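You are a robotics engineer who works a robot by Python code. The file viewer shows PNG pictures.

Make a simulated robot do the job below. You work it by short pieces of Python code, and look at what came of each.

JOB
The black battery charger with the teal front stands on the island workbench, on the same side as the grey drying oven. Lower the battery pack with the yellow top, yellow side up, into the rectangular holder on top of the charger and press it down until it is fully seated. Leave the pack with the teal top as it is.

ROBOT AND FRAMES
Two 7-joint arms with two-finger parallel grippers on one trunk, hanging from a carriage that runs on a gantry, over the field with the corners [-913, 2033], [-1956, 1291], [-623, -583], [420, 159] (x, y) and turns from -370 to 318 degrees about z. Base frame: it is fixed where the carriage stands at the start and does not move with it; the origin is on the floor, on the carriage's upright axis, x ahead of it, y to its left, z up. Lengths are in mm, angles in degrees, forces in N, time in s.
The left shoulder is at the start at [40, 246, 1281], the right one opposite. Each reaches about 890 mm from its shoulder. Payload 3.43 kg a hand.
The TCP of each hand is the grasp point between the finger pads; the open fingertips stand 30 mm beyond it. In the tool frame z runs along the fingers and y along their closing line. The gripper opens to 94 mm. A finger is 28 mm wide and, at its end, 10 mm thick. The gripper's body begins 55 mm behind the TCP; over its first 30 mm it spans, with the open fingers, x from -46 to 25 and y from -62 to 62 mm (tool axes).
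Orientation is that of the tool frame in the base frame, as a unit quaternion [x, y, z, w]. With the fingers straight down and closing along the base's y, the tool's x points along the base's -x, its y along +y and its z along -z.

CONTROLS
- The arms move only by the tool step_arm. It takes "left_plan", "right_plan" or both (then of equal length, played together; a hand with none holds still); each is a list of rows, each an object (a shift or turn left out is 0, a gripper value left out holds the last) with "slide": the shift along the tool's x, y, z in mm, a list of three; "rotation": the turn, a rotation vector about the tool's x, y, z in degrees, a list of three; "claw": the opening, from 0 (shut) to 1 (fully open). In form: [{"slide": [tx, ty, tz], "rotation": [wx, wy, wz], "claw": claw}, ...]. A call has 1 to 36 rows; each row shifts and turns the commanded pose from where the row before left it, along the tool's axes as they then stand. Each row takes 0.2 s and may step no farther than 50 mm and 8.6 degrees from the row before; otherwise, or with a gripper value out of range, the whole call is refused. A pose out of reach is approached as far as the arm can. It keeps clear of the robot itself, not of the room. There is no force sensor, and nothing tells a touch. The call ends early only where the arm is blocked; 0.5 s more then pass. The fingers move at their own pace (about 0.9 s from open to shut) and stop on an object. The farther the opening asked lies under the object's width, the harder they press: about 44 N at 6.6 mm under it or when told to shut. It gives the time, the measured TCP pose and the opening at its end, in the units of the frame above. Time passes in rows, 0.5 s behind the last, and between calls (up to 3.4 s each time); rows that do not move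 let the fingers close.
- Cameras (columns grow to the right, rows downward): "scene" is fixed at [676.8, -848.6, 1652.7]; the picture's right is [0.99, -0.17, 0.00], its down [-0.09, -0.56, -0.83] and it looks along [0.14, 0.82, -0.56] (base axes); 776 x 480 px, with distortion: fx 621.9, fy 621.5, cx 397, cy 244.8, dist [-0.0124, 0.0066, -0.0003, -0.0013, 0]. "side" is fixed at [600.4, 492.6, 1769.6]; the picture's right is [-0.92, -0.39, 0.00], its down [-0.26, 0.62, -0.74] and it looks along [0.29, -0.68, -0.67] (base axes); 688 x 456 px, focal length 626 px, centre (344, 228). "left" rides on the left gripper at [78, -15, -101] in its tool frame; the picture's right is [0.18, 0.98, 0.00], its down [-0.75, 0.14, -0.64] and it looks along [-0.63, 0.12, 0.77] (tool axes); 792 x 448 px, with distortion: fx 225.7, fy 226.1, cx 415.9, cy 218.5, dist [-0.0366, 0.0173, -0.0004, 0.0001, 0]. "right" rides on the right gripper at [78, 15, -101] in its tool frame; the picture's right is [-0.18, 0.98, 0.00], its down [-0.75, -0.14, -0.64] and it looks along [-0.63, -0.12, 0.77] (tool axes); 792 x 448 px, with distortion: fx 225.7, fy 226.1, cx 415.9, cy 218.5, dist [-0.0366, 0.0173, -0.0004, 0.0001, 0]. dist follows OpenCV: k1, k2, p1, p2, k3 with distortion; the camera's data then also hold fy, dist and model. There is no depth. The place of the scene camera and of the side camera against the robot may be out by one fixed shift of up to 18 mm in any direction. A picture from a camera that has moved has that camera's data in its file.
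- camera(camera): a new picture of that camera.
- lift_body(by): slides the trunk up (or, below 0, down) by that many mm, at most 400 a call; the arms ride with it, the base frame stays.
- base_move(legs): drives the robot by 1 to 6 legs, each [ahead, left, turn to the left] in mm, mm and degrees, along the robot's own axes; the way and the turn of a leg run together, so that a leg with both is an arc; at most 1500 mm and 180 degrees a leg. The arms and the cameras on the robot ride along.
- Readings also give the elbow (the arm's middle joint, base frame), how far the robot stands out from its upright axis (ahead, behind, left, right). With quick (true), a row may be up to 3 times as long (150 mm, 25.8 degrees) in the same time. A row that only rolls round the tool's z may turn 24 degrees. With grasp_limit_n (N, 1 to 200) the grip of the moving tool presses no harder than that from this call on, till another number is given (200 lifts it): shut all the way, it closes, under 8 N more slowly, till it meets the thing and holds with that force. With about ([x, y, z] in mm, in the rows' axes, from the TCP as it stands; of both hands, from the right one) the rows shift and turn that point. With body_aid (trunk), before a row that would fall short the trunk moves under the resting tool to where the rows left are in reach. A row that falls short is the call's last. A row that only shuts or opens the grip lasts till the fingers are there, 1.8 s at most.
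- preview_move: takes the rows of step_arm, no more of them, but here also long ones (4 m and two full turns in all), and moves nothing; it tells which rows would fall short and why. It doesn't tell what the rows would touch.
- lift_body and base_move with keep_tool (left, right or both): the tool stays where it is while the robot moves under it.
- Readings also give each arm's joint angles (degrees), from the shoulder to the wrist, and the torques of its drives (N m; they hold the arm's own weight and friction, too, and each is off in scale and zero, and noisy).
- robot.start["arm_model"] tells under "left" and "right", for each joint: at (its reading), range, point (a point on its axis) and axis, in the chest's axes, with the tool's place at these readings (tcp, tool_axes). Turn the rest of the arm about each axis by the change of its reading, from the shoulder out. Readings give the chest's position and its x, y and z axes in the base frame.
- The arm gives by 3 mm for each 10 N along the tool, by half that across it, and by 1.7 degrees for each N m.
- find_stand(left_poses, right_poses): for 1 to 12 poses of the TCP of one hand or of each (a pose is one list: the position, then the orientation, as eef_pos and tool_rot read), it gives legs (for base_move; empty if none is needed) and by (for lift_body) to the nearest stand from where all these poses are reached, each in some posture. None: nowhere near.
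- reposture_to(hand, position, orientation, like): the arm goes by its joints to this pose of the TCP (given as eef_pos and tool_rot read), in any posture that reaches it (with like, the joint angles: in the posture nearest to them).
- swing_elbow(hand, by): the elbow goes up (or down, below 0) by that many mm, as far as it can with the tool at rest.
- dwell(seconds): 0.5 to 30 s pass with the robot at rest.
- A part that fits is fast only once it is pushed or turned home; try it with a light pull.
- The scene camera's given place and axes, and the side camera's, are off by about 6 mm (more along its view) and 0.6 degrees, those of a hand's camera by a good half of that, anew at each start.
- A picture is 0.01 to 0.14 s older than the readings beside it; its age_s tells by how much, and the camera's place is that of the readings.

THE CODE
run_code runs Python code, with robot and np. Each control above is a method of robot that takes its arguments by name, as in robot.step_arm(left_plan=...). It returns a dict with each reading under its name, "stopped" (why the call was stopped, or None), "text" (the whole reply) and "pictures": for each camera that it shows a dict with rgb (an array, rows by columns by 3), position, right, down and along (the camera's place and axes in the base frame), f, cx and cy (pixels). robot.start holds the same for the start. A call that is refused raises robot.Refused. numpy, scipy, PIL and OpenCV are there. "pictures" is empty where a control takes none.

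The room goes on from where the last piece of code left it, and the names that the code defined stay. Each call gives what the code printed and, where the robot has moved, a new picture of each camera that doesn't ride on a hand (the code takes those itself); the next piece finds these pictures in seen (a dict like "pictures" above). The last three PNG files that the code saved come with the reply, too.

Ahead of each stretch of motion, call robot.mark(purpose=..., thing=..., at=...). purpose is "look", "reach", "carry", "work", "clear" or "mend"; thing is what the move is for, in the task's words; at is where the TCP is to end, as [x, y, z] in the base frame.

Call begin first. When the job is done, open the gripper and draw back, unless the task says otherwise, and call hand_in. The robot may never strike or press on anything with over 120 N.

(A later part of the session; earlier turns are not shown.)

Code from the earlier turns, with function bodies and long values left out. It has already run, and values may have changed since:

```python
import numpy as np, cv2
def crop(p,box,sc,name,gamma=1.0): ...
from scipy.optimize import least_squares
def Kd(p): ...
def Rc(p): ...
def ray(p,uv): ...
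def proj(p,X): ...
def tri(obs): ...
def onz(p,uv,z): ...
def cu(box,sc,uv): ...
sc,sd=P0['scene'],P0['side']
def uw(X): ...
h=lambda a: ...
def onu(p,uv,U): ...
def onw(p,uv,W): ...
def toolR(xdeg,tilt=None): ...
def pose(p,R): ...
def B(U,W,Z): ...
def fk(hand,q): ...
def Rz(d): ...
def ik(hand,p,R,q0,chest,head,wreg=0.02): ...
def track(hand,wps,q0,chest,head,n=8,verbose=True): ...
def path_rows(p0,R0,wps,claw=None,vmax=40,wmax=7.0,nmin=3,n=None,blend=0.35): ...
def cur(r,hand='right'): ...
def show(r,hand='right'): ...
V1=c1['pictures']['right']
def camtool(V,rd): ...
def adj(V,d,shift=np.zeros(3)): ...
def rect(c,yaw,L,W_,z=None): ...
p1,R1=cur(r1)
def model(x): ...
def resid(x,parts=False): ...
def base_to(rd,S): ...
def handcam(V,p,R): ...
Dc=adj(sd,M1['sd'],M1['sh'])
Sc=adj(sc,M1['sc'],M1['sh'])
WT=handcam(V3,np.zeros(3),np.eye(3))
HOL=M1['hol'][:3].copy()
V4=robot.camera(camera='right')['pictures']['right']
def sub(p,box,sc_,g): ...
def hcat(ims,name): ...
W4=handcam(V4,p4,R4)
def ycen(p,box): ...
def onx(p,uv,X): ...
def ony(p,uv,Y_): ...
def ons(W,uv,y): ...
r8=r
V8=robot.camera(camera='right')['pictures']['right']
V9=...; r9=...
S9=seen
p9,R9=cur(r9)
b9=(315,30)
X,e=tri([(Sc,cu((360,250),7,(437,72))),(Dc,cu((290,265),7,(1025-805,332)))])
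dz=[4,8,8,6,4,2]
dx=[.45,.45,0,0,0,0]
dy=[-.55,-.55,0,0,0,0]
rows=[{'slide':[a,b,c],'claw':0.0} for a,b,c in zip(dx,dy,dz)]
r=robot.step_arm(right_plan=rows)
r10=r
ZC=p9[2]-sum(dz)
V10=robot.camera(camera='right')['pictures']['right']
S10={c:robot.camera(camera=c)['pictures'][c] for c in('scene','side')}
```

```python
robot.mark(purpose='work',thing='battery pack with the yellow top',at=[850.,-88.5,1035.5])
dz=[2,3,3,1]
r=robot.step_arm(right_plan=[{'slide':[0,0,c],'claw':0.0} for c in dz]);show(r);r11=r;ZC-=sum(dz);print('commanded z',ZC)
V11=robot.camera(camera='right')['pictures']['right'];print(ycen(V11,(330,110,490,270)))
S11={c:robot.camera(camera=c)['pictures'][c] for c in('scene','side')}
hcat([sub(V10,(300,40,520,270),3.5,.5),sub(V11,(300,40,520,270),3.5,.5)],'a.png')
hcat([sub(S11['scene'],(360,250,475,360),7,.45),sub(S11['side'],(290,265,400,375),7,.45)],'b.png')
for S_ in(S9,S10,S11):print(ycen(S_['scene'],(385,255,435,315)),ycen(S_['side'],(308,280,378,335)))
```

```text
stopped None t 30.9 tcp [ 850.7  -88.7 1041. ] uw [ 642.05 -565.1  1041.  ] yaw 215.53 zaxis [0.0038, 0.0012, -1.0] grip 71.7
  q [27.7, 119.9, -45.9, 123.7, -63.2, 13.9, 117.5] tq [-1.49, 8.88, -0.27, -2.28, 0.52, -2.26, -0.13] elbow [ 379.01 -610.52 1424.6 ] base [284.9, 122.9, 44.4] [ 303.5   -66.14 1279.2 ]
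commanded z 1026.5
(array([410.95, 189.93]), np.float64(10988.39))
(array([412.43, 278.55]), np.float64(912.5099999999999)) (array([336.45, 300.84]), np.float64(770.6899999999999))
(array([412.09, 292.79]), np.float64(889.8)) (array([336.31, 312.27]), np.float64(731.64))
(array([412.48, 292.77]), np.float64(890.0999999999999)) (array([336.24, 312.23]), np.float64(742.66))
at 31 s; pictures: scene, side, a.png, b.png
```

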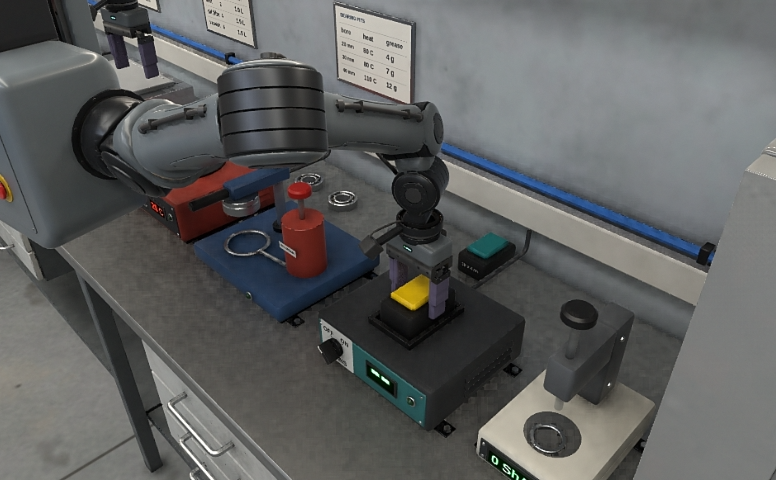

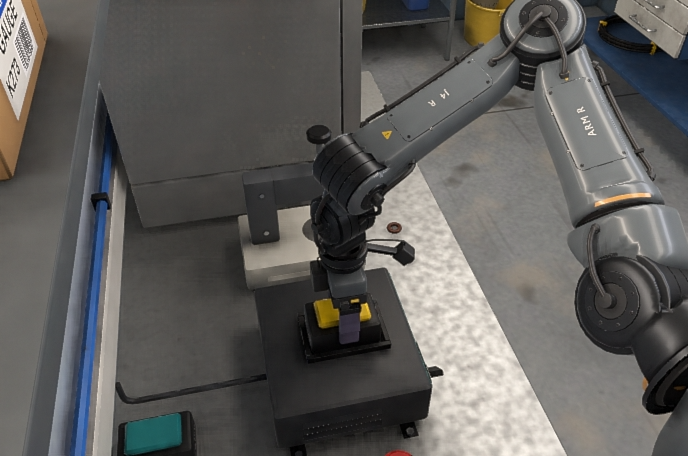

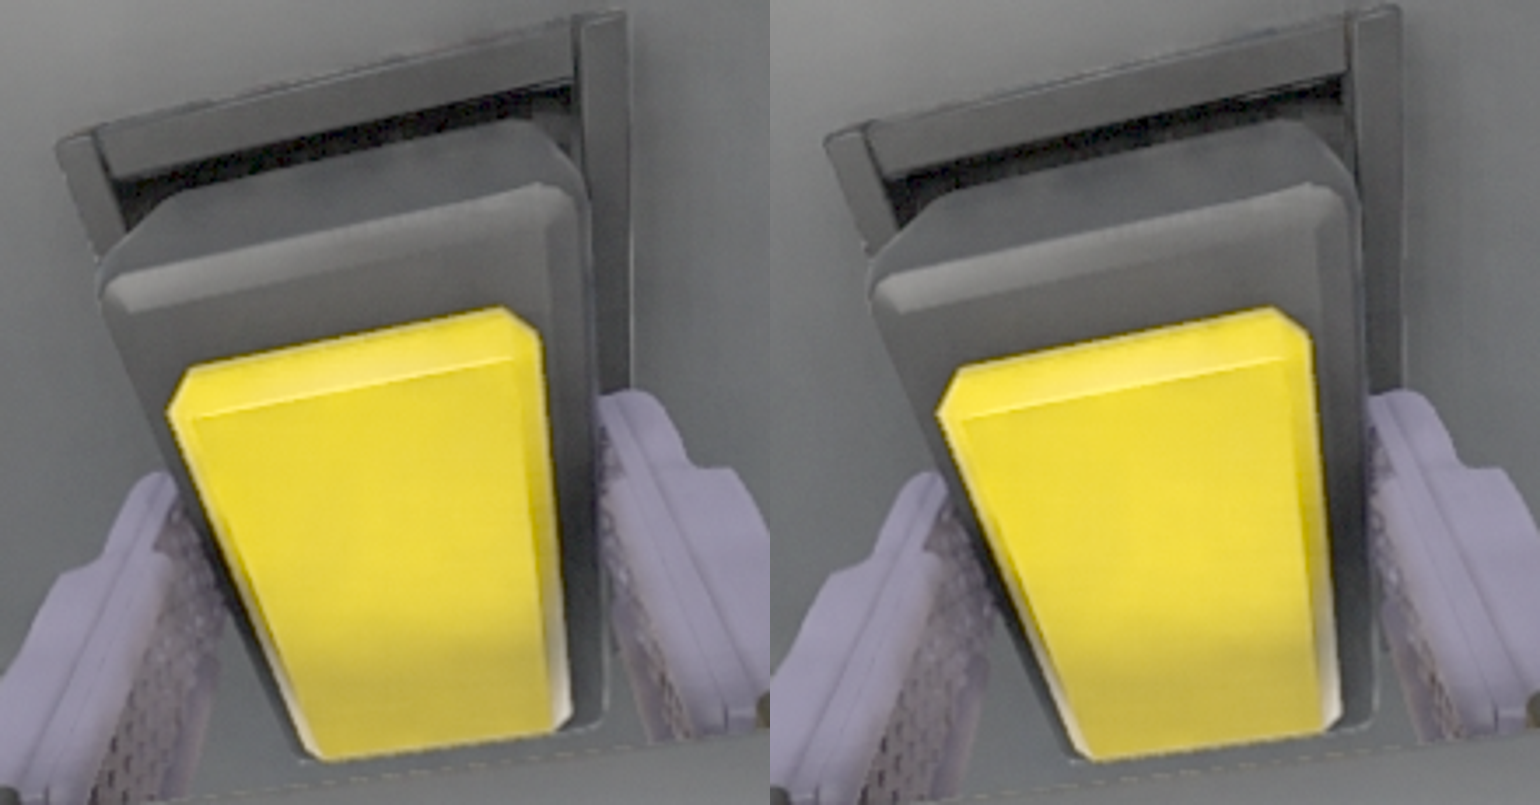

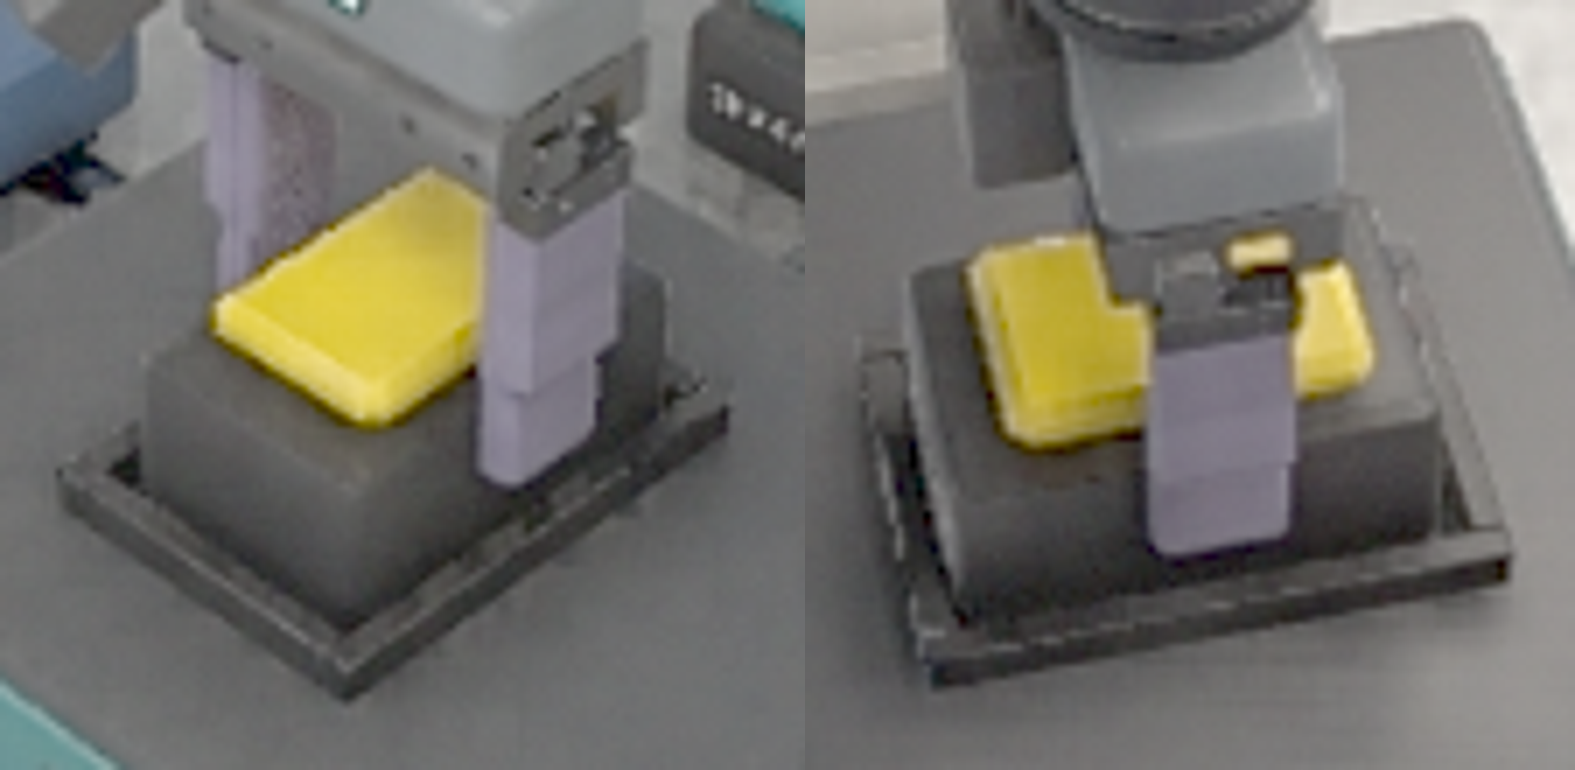

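```python
# rounded-box silhouettes: distance from a ray to the inner box must equal r
def raybox(o,v,lo,hi):
    from scipy.optimize import minimize_scalar
    f=lambda t:np.linalg.norm(np.maximum(np.maximum(lo-(o+v*t),(o+v*t)-hi),0))
    t0=((lo+hi)/2-o)@v
    return minimize_scalar(f,bounds=(t0-120,t0+120),method='bounded',options={'xatol':1e-4}).fun
obs=[]
for a in[(143,300),(146,390),(200,452),(290,510),(420,492),(520,420),(640,338),(666,230),(170,243)]:obs.append((Sc,cu((360,250),7,a),p9,R9,'sc'))
for a in[(1020,557),(1100,543),(1330,492),(1400,474),(1440,400),(900,225),(925,430),(935,195),(1400,215)]:obs.append((Dc,cu((290,265),7,(a[0]-805,a[1])),p9,R9,'sd'))
for a in[(400,497),(950,378),(190,595),(1170,435),(150,885),(1232,650),(1240,900)]:obs.append((WT,cu(b9,8,a),np.zeros(3),np.eye(3),'h'))
for a in[(110,260),(906,250)]:obs.append((WT,cu((360,200),8,a),np.zeros(3),np.eye(3),'h'))
def f(x):
    L,W_,zt,zb_,rr_,cx,cy=x[:7];out=[]
    for C,uv,p_,R_,k in obs:
        o,v=ray(C,uv);o=R_.T@(o-p_);v=R_.T@v
        if k!='h':o=o+x[7:10]
        out.append(raybox(o,v,np.array([cx-L/2+rr_,cy-W_/2+rr_,zt+rr_]),np.array([cx+L/2-rr_,cy+W_/2-rr_,zb_-rr_]))-rr_)
    return np.r_[np.array(out)/0.8,(rr_-6.5)/1,x[7:10]/1.5,cx/1,cy/1]
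so=least_squares(f,[107,69,12,58,6.5,0,0,0,0,0],diff_step=1e-3,x_scale=1,loss='soft_l1');print('L W ztop zbottom r cx cy',so.x,so.fun)
print('pack bottom now',1041-so.x[3],'  bench by pack',940.7-so.x[3])
# floor height: holder's outer wall foot and the inner wall foot, and charger top edge
for nm,C,bb,sc_,aa,W_ in(('side outer',Dc,(290,265),7,[(1220,612),(1222,638)],46),):
    print(nm,[onw(C,cu(bb,sc_,(a[0]-805,a[1])),uw(HOL)[1]+W_)[2] for a in aa])
print('scene outer',[onw(Sc,cu((360,250),7,a),uw(HOL)[1]-46)[2] for a in[(540,533),(540,562)]])
# wrench from torques
def wrench(rd,r0):
    q=np.array(rd['right_joint angles']);p_,R_,pts,ax=fk('right',q)
    J=np.array([np.r_[np.cross(a,(p_+R_[:,2]*60-b)/1000),a] for a,b in zip(ax,pts)])
    dt=np.array(rd['right_joint torques'])-r0['right_joint torques'];wt=1/np.array([1.5,1.5,1,1,.2,.2,.1])
    F=np.linalg.lstsq(J*wt[:,None],dt*wt,rcond=None)[0];return R_.T@F[:3],R_.T@F[3:]
print(wrench(r10,r9),wrench(r11,r9))
hcat([sub(sc,(350,345,430,420),8,.8),sub(S11['scene'],(350,345,430,420),8,.8)],'a.png')
```

```text
L W ztop zbottom r cx cy [109.09  68.55  11.98  60.38   6.51  -0.83   0.45   1.88  -0.36  -2.  ] [-0.31 -0.91  1.17  0.74 -0.33 -1.23 -1.3   0.57 -0.97  2.06  2.18 -0.34 -1.77 -0.24 -0.53  0.44  0.52 -0.31 -0.43 -0.57  0.74  0.46  0.62  0.39  0.2  -0.02
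  0.03  0.01  1.26 -0.24 -1.33 -0.83  0.45]
pack bottom now 980.6245440929788   bench by pack 880.3245440929788
side outer [np.float64(987.6025028934422), np.float64(978.0039194015324)]
scene outer [np.float64(989.8028766733472), np.float64(980.6039625534418)]
(array([-7.83,  5.59, 14.77]), array([ 2.54,  2.49, -0.01])) (array([-14.07,   0.21,  38.71]), array([2.36, 2.62, 0.07]))
at 31 s; pictures: a.png
```

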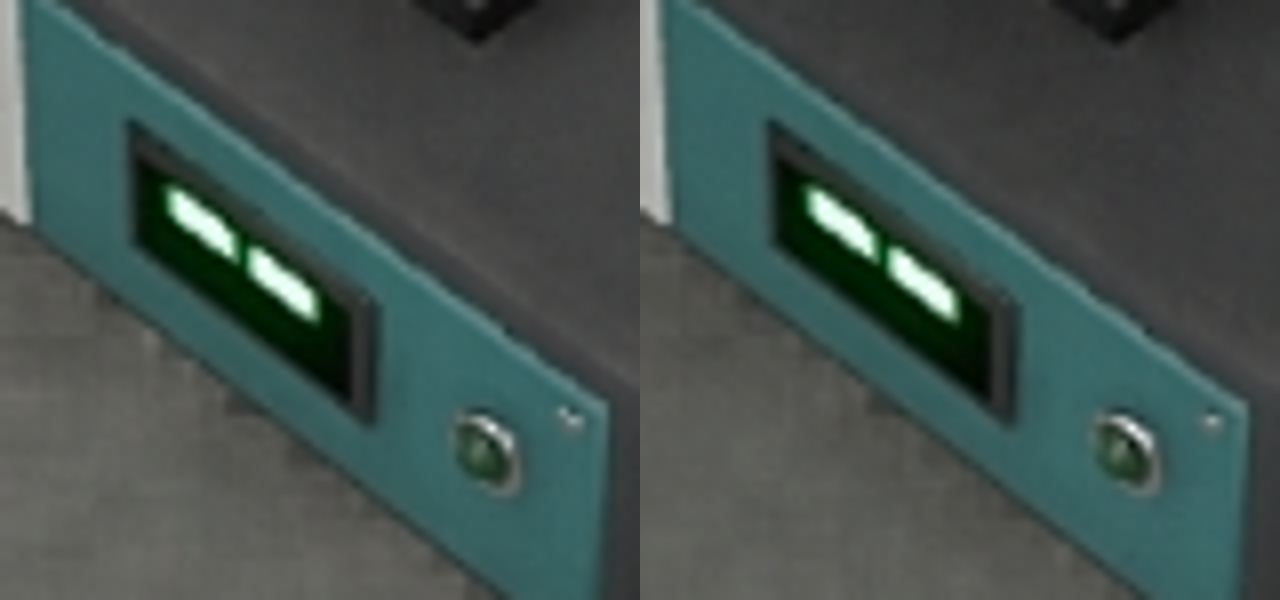

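```python
robot.mark(purpose='work',thing='battery pack with the yellow top',at=[850.,-88.5,1041.])
dz=[4,6,5,3]
r=robot.step_arm(right_plan=[{'slide':[0,0,-c],'claw':0.0} for c in dz]);show(r);r12=r;ZC+=sum(dz);print('commanded z',ZC)
V12=robot.camera(camera='right')['pictures']['right'];print(ycen(V12,(330,110,490,270)))
S12={c:robot.camera(camera=c)['pictures'][c] for c in('scene','side')}
hcat([sub(V11,(300,40,520,270),3.5,.5),sub(V12,(300,40,520,270),3.5,.5)],'a.png')
hcat([sub(S11['scene'],(360,250,475,360),7,.45),sub(S12['scene'],(360,250,475,360),7,.45)],'b.png')
for S_ in(S9,S10,S11,S12):print(ycen(S_['scene'],(385,255,435,315)),ycen(S_['side'],(308,280,378,335)))
print(wrench(r12,r9))
```

```text
stopped None t 32.6 tcp [ 850.7  -87.3 1043.8] uw [ 642.86 -563.96 1043.8 ] yaw 215.53 zaxis [-0.0006, 0.0019, -1.0] grip 71.7
  q [27.8, 120.3, -45.4, 123.5, -63.7, 14.7, 117.3] tq [6.96, 17.55, 5.96, -2.5, -0.2, 0.07, -0.18] elbow [ 381.75 -610.63 1424.6 ] base [285.0, 122.9, 44.4] [ 303.66  -64.53 1278.4 ]
commanded z 1044.5
(array([410.89, 189.87]), np.float64(10919.24))
(array([412.43, 278.55]), np.float64(912.5099999999999)) (array([336.45, 300.84]), np.float64(770.6899999999999))
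(array([412.09, 292.79]), np.float64(889.8)) (array([336.31, 312.27]), np.float64(731.64))
(array([412.48, 292.77]), np.float64(890.0999999999999)) (array([336.24, 312.23]), np.float64(742.66))
(array([412.32, 290.74]), np.float64(895.47)) (array([336.15, 310.99]), np.float64(726.76))
(array([1.08, 1.75, 1.01]), array([ 0.53, -0.35,  0.02]))
at 33 s; pictures: scene, side, a.png, b.png
```

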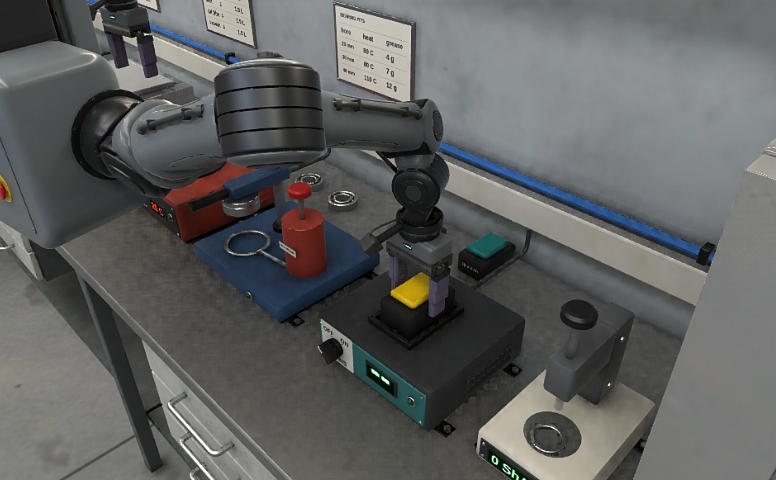

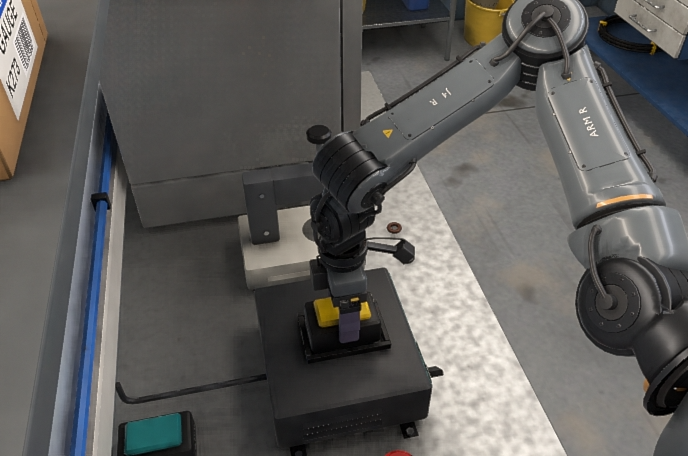

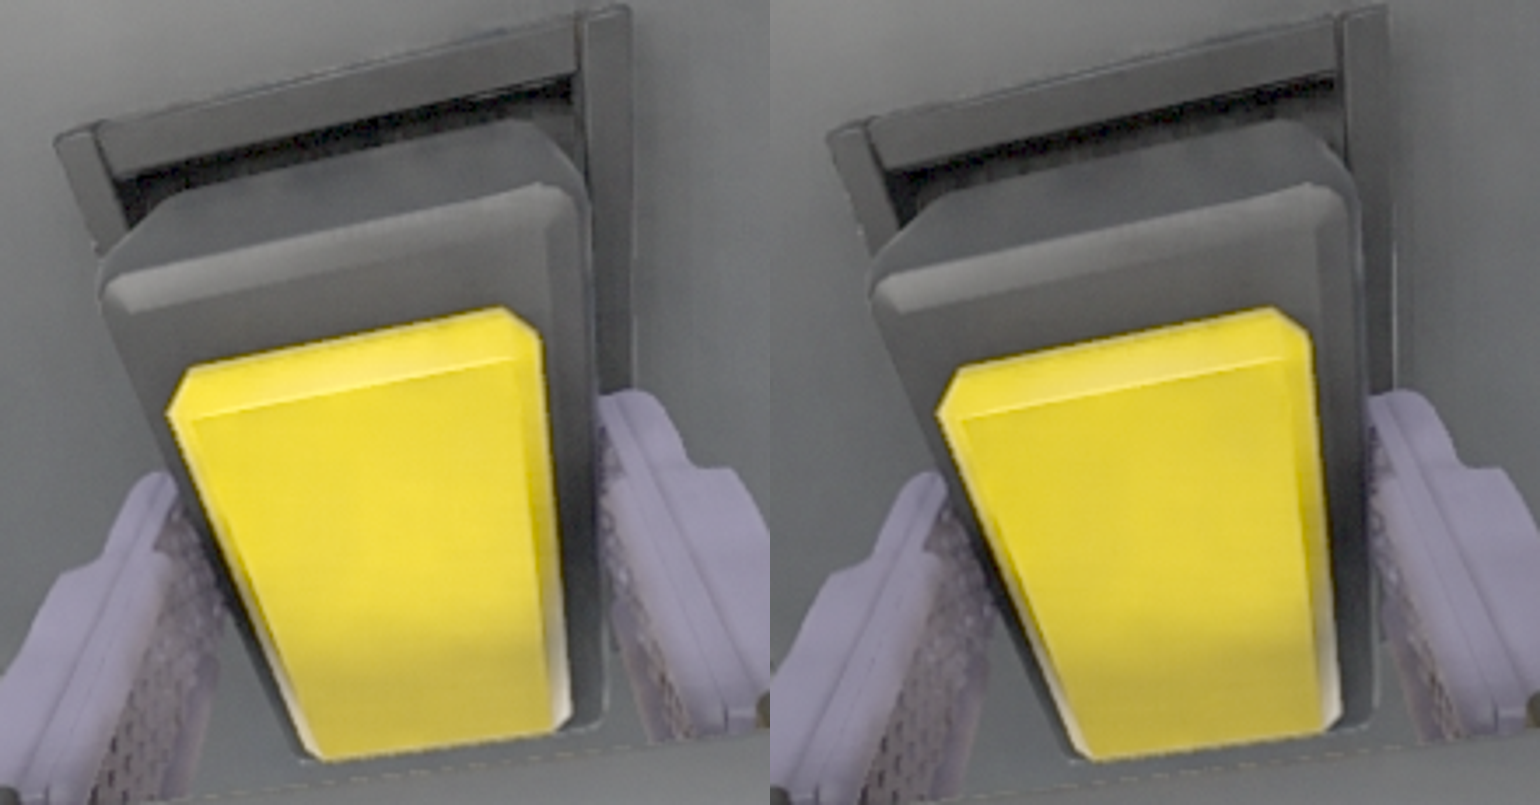

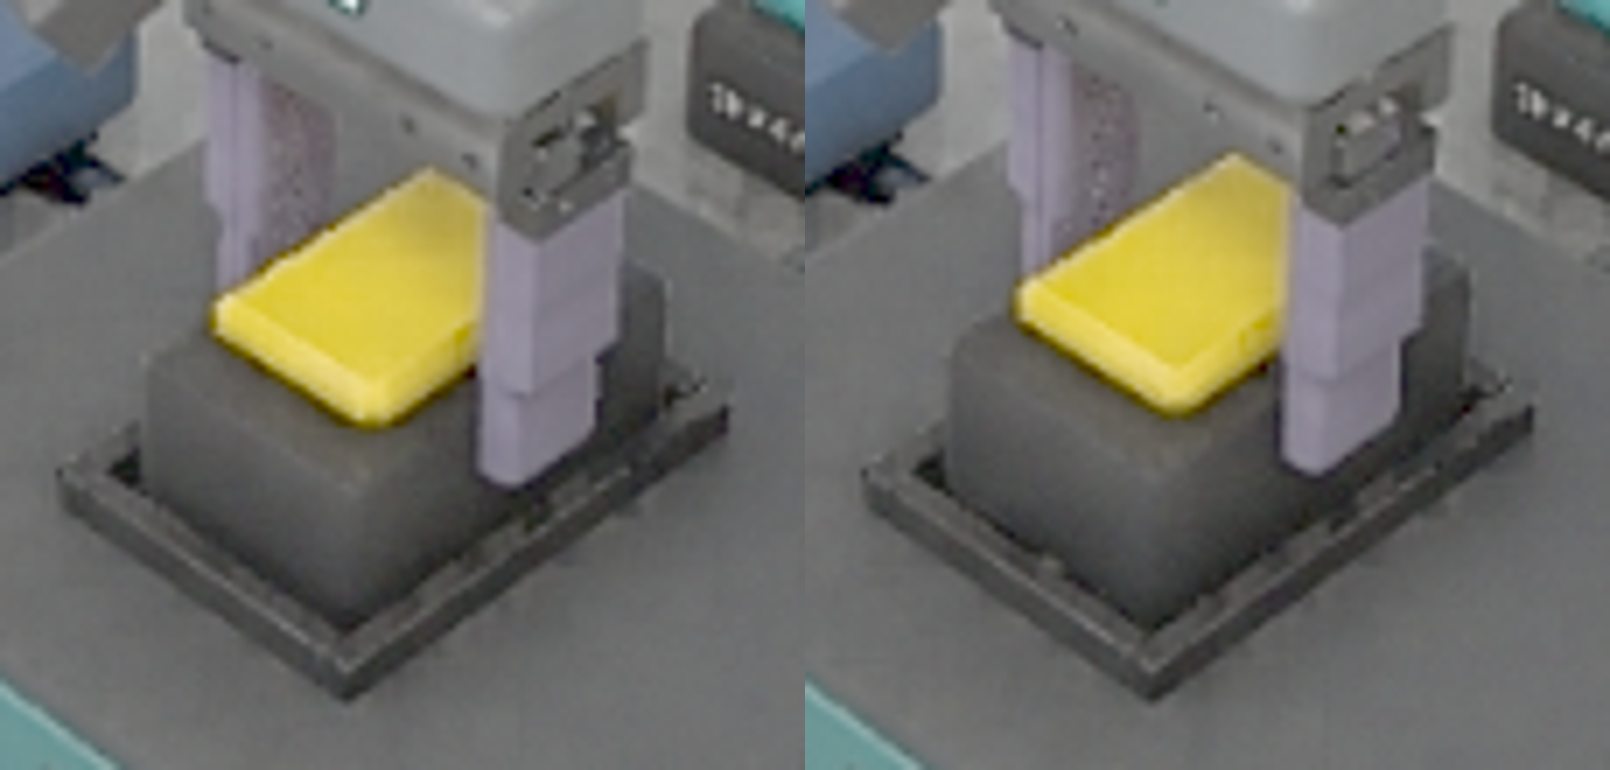

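```python
crop(V12,(305,35,490,130),8,'a.png',0.5)
crop(V11,(305,35,490,130),8,'b.png',0.5)
```

```text
at 33 s; pictures: a.png, b.png
```

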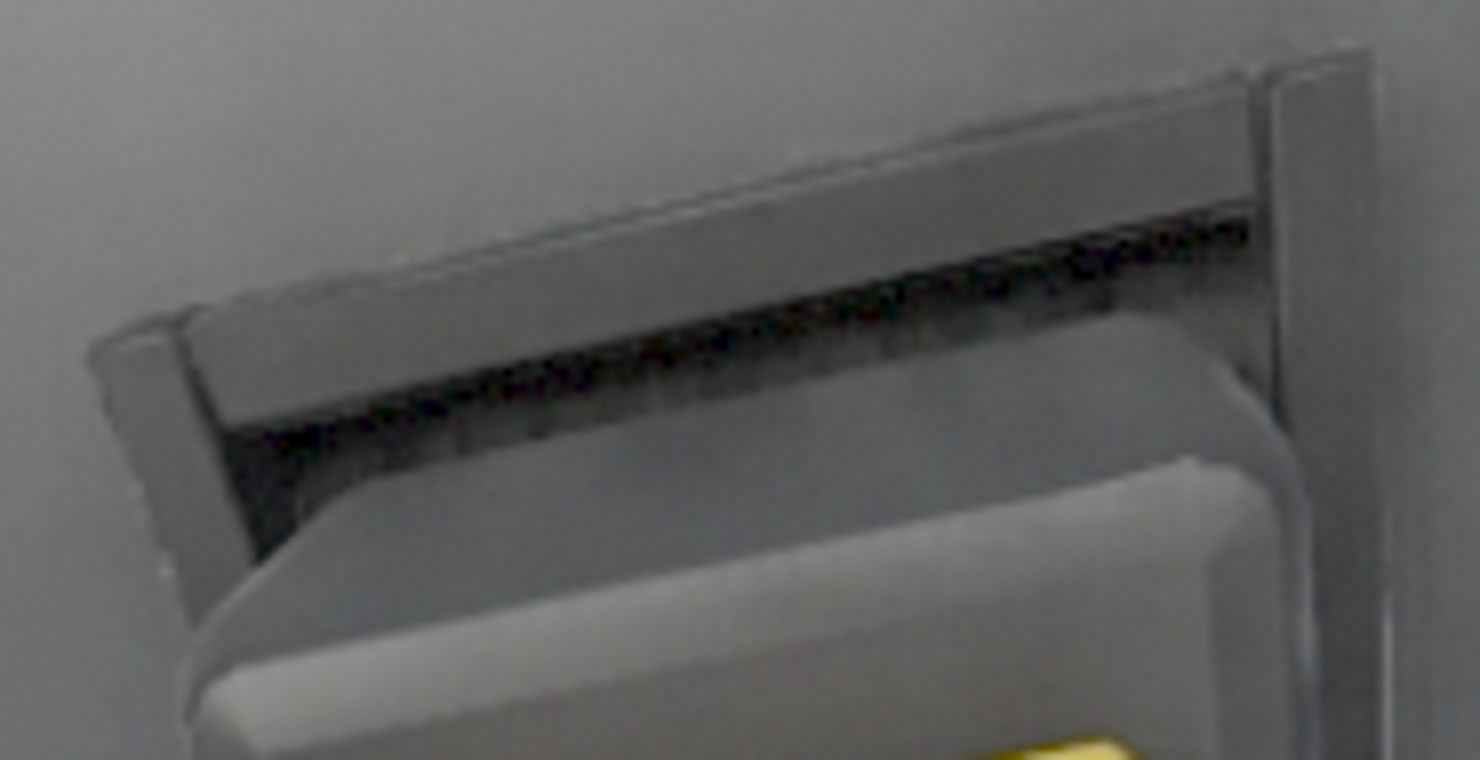

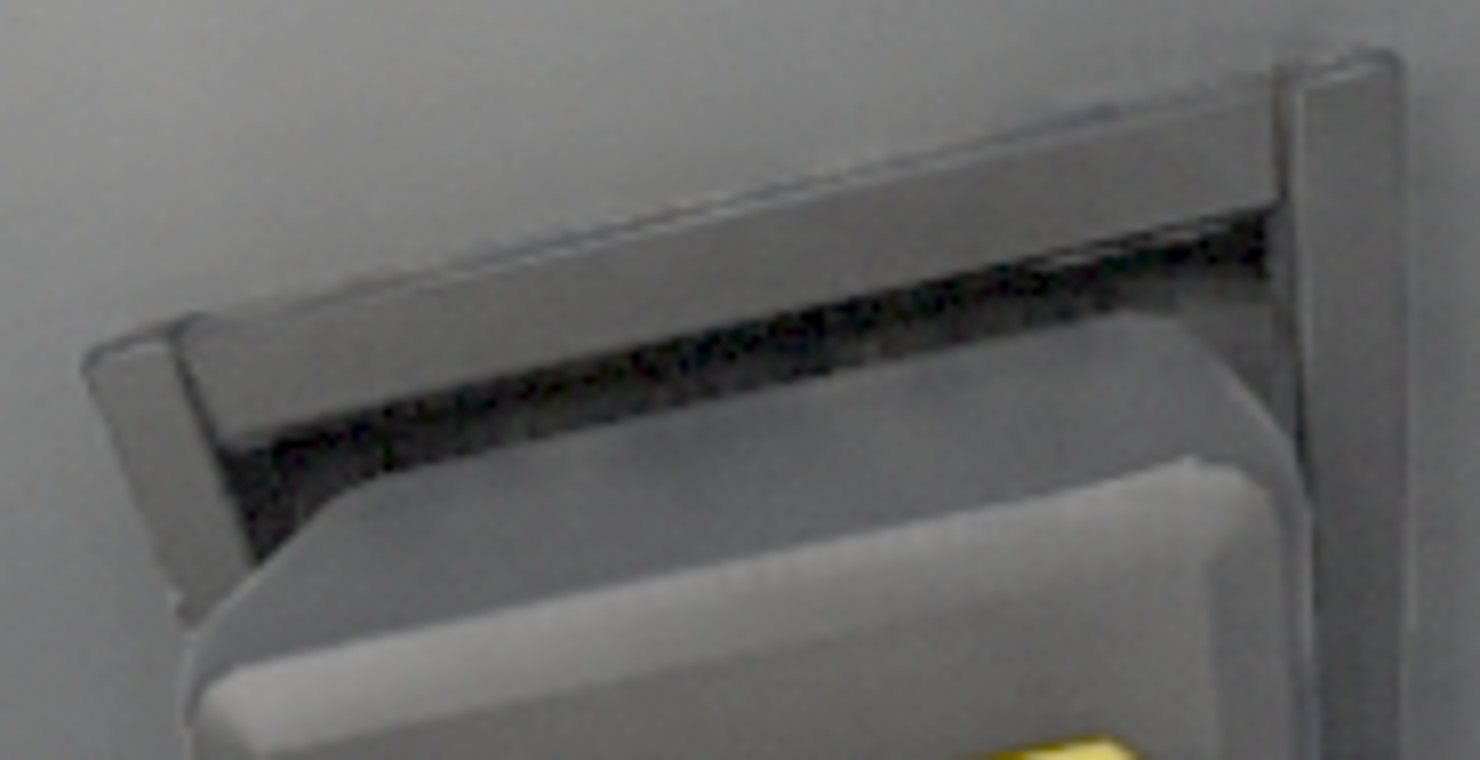

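```python
bb=(305,35)
for nm,zr,D_ in(('free',54.3,dict(oC=(84,345),oD=(1371,40),iC=(224,434),iD=(1262,205))),('pressed',51,dict(oC=(79,356),oD=(1402,44),iC=(220,451),iD=(1289,210)))):
    pts={k:onz(WT,cu(bb,8,a),zr)[:2] for k,a in D_.items()};d=pts['oD']-pts['oC']
    print(nm,pts,'w',np.linalg.norm(d),'ang',np.degrees(np.arctan2(d[0],d[1])),'centre',(pts['iC']+pts['iD'])/2-[58.05,0],(pts['oC']+pts['oD'])/2-[65.5,0])
print('pack near bottom edge',[onz(WT,cu(bb,8,q),54.5)[:2] for q in[(400,470),(1080,319)]])
hcat([sub(V4,(265,105,315,150),9,.5),sub(V8,(265,105,315,150),9,.5),sub(sc,(495,352,535,388),12,.5)],'a.png')
hcat([sub(V4,(655,20,715,75),6,.5),sub(V8,(645,20,705,75),6,.5),sub(V1,(555,135,600,180),8,.5),sub(sc,(355,260,390,290),12,.5)],'b.png')
hcat([sub(sd,(265,395,440,456),8,.5)],'c.png')
```

```text
free {'oC': array([ 65.93, -45.94]), 'oD': array([66.08, 46.51]), 'iC': array([ 58.54, -38.26]), 'iD': array([58.24, 38.82])} w 92.44861453464998 ang 0.0942962977010863 centre [0.34 0.28] [0.5  0.29]
pressed {'oC': array([ 65.56, -45.26]), 'oD': array([65.69, 47.83]), 'iC': array([ 57.91, -37.83]), 'iD': array([57.98, 40.12])} w 93.0916824736102 ang 0.08061183100206797 centre [-0.1   1.14] [0.13 1.28]
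pack near bottom edge [array([ 53.66, -26.21]), array([53.74, 25.5 ])]
at 33 s; pictures: a.png, b.png, c.png
```

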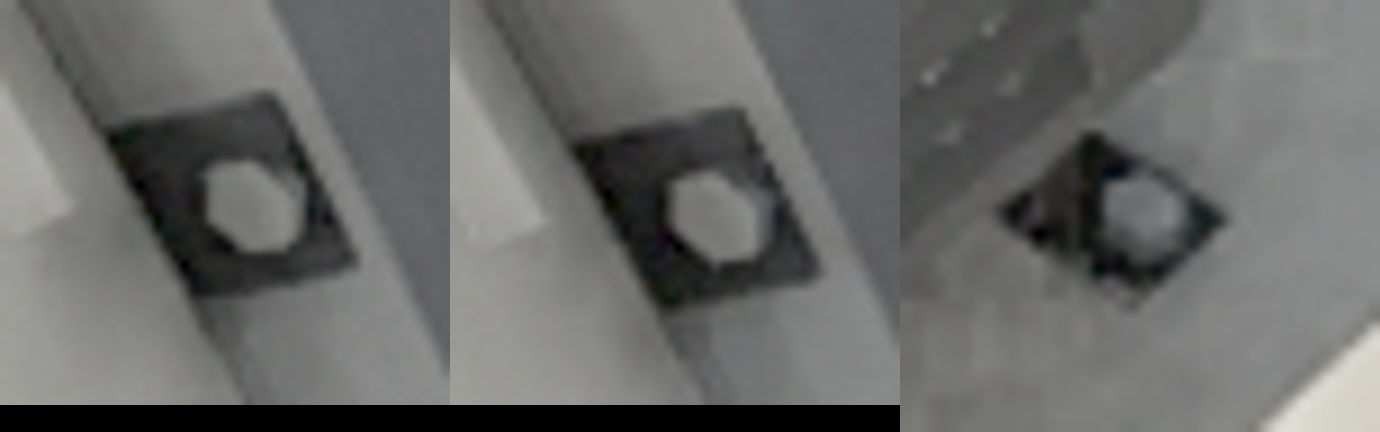

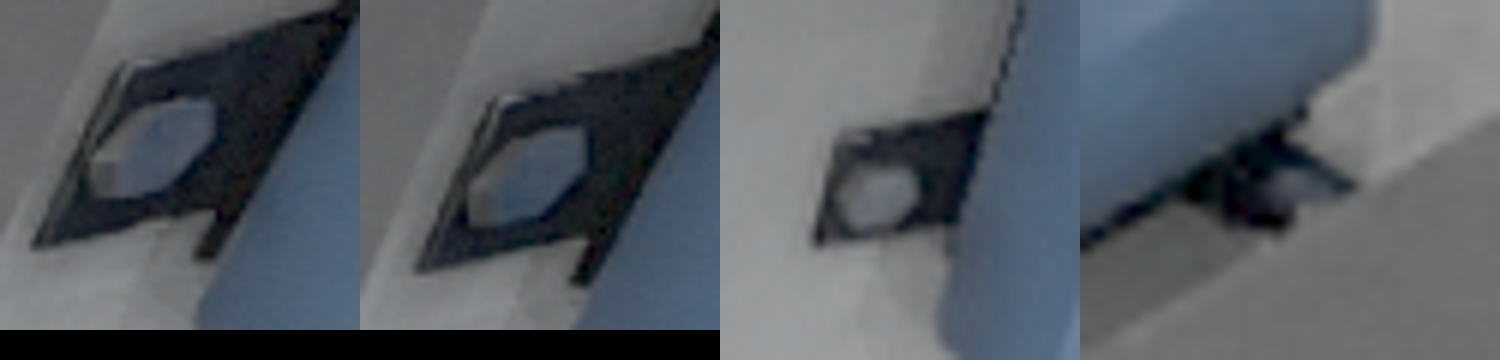

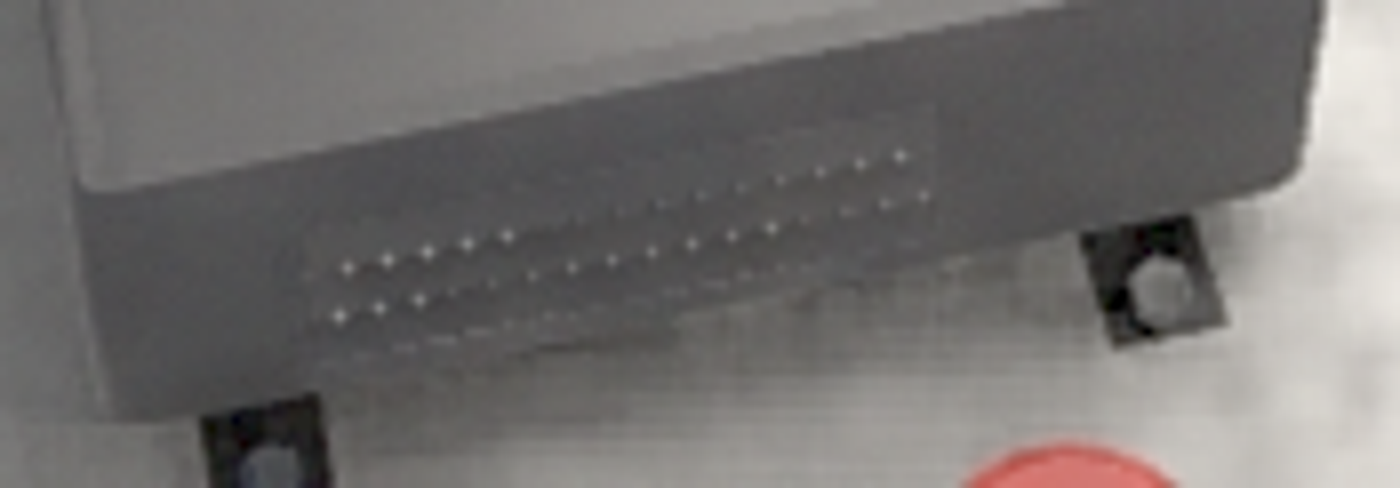

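```python
p8,R8=cur(r8);W8=handcam(V8,p8,R8);W1=handcam(V1,p1,R1)
X,e=tri([(W4,cu((655,20),6,(32,247))),(W8,cu((645,20),6,(55,272))),(W1,cu((555,135),8,(95,246))),(Sc,cu((355,260),12,(278,186)))]);print(X,e)
X,e=tri([(W4,cu((655,20),6,(32,247))),(Sc,cu((355,260),12,(278,186)))]);print(X,e)
# charger's feet: symmetric about the holder's axis
for z in(878,881,884):
    a=uw(onz(Dc,cu((265,395),8,(1228,324)),z));b=uw(onz(Sc,cu((495,352),12,(328,218)),z));print(z,a,b,(a+b)/2,uw(HOL))
```

```text
[824.59 157.51 881.71] [2.1, 2.1, 1.1, 5.2]
[823.7  159.37 881.8 ] [3.6, 3.6]
878 [ 555.83 -419.    878.  ] [ 758.25 -708.07  878.  ] [ 657.04 -563.53  878.  ] [ 642.91 -563.96  990.04]
881 [ 556.56 -417.43  881.  ] [ 755.56 -709.54  881.  ] [ 656.06 -563.48  881.  ] [ 642.91 -563.96  990.04]
884 [ 557.29 -415.85  884.  ] [ 752.87 -711.01  884.  ] [ 655.08 -563.43  884.  ] [ 642.91 -563.96  990.04]
at 33 s; pictures: none, as the robot has not moved
```

```python
robot.mark(purpose='work',thing='battery pack with the yellow top',at=[850.5,-87.5,1041.])
up=[4,8,6,2];dn=[4,8,8,6,5,5,4,3,2,0,0,0]
rows=[{'slide':[0.15 if i<2 else 0,0,-c],'claw':0.0} for i,c in enumerate(up)]+[{'slide':[0,0,c],'claw':0.0} for c in dn]
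r=robot.step_arm(right_plan=rows);show(r);r13=r;ZC+=sum(up)-sum(dn);print('commanded z',ZC)
V13=robot.camera(camera='right')['pictures']['right'];print(ycen(V13,(330,110,490,270)))
S13={c:robot.camera(camera=c)['pictures'][c] for c in('scene','side')}
hcat([sub(V11,(300,40,520,270),3.5,.5),sub(V13,(300,40,520,270),3.5,.5)],'a.png')
hcat([sub(S11['scene'],(350,250,475,425),5,.55),sub(S13['scene'],(350,250,475,425),5,.55)],'b.png')
for S_ in(S11,S12,S13):print(ycen(S_['scene'],(385,255,435,315)),ycen(S_['side'],(308,280,378,335)))
print(wrench(r13,r12))
```

```text
stopped None t 35.9 tcp [ 852.3  -88.2 1040.5] uw [ 643.64 -565.62 1040.5 ] yaw 215.53 zaxis [0.002, 0.0069, -1.0] grip 71.7
  q [27.8, 119.7, -46.0, 123.3, -63.3, 14.2, 117.2] tq [-4.57, 5.54, -3.43, -2.53, 1.25, -4.01, -0.13] elbow [ 381.18 -609.36 1420.8 ] base [285.0, 122.9, 44.4] [ 302.93  -66.59 1279.9 ]
commanded z 1019.5
(array([411.05, 190.01]), np.float64(11028.6))
(array([412.48, 292.77]), np.float64(890.0999999999999)) (array([336.24, 312.23]), np.float64(742.66))
(array([412.32, 290.74]), np.float64(895.47)) (array([336.15, 310.99]), np.float64(726.76))
(array([413.53, 292.55]), np.float64(892.26)) (array([335.29, 312.08]), np.float64(748.24))
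(array([-17.84,  -4.29,  55.89]), array([2.41, 2.27, 0.05]))
at 36 s; pictures: scene, side, a.png, b.png
```

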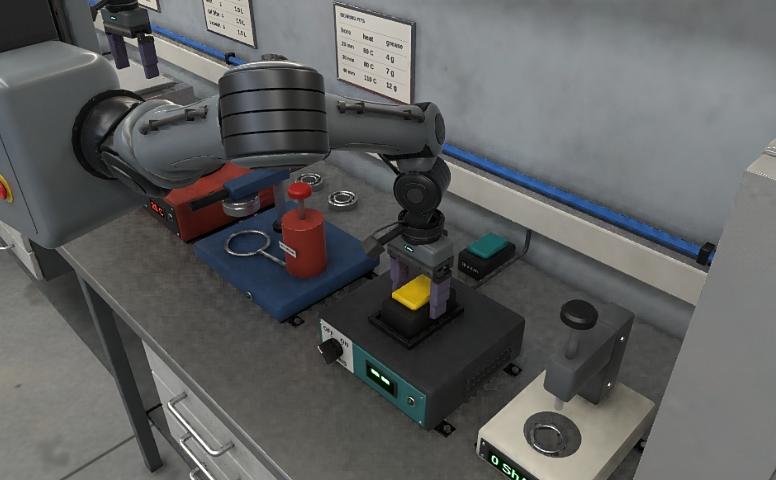

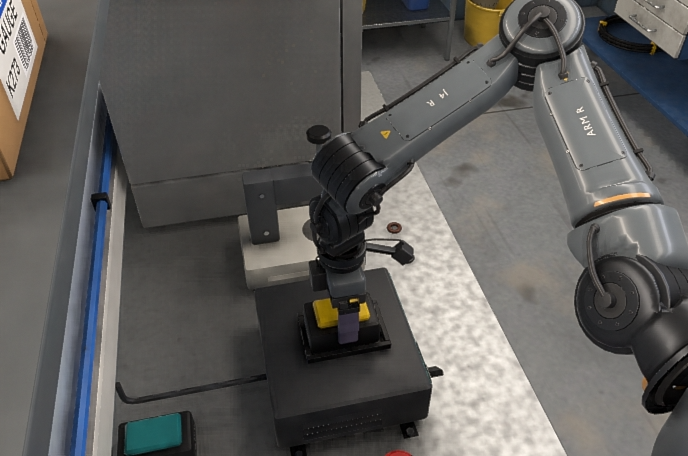

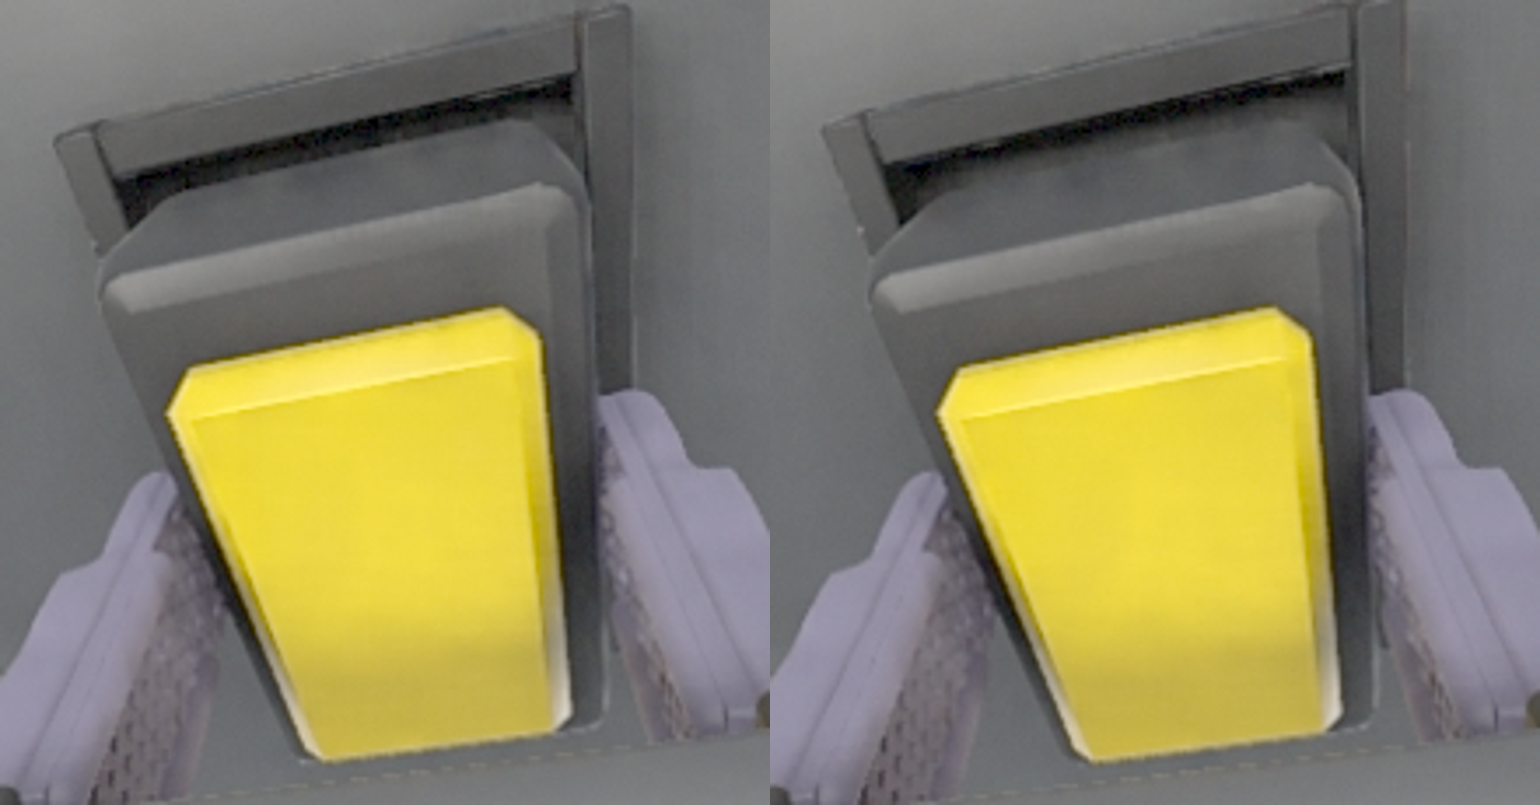

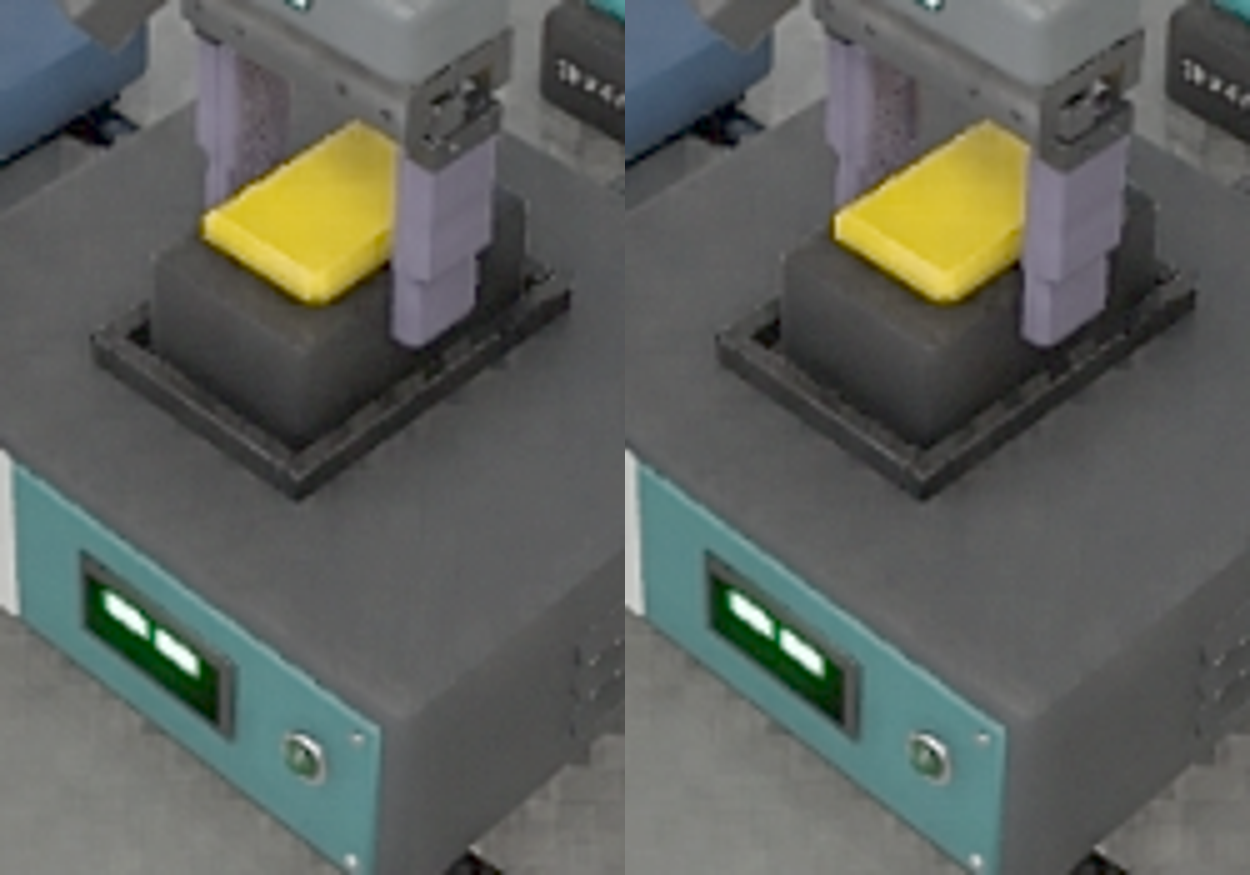

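```python
robot.mark(purpose='work',thing='battery pack with the yellow top',at=[851.,-88.,1041.])
dz=[4,7,6,4,1.6,1.0]
r=robot.step_arm(right_plan=[{'slide':[0,0,-c],'claw':0.0} for c in dz]);show(r);r14=r;ZC+=sum(dz);print('commanded z',ZC)
V14=robot.camera(camera='right')['pictures']['right'];print(ycen(V14,(330,110,490,270)))
S14={c:robot.camera(camera=c)['pictures'][c] for c in('scene','side')}
hcat([sub(V13,(300,40,520,270),3.5,.5),sub(V14,(300,40,520,270),3.5,.5)],'a.png')
for S_ in(S10,S11,S12,S13,S14):print(ycen(S_['scene'],(385,255,435,315)),ycen(S_['side'],(308,280,378,335)))
print(wrench(r14,r12))
```

```text
stopped None t 37.4 tcp [ 851.5  -88.4 1043.1] uw [ 642.87 -565.32 1043.1 ] yaw 215.38 zaxis [0.0013, 0.0025, -1.0] grip 71.7
  q [27.9, 120.1, -45.7, 123.4, -63.6, 14.4, 117.2] tq [7.85, 18.11, 6.02, -2.24, -0.2, -0.01, -0.15] elbow [ 378.63 -608.29 1422.8 ] base [285.0, 122.9, 44.4] [ 303.84  -63.93 1278.5 ]
commanded z 1043.1
(array([411.04, 190.01]), np.float64(11002.73))
(array([412.09, 292.79]), np.float64(889.8)) (array([336.31, 312.27]), np.float64(731.64))
(array([412.48, 292.77]), np.float64(890.0999999999999)) (array([336.24, 312.23]), np.float64(742.66))
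(array([412.32, 290.74]), np.float64(895.47)) (array([336.15, 310.99]), np.float64(726.76))
(array([413.53, 292.55]), np.float64(892.26)) (array([335.29, 312.08]), np.float64(748.24))
(array([412.34, 291.64]), np.float64(888.6700000000001)) (array([335.96, 311.62]), np.float64(739.6))
(array([ 3.55,  0.49, -1.64]), array([ 0.08, -1.15,  0.03]))
at 37 s; pictures: scene, side, a.png
```

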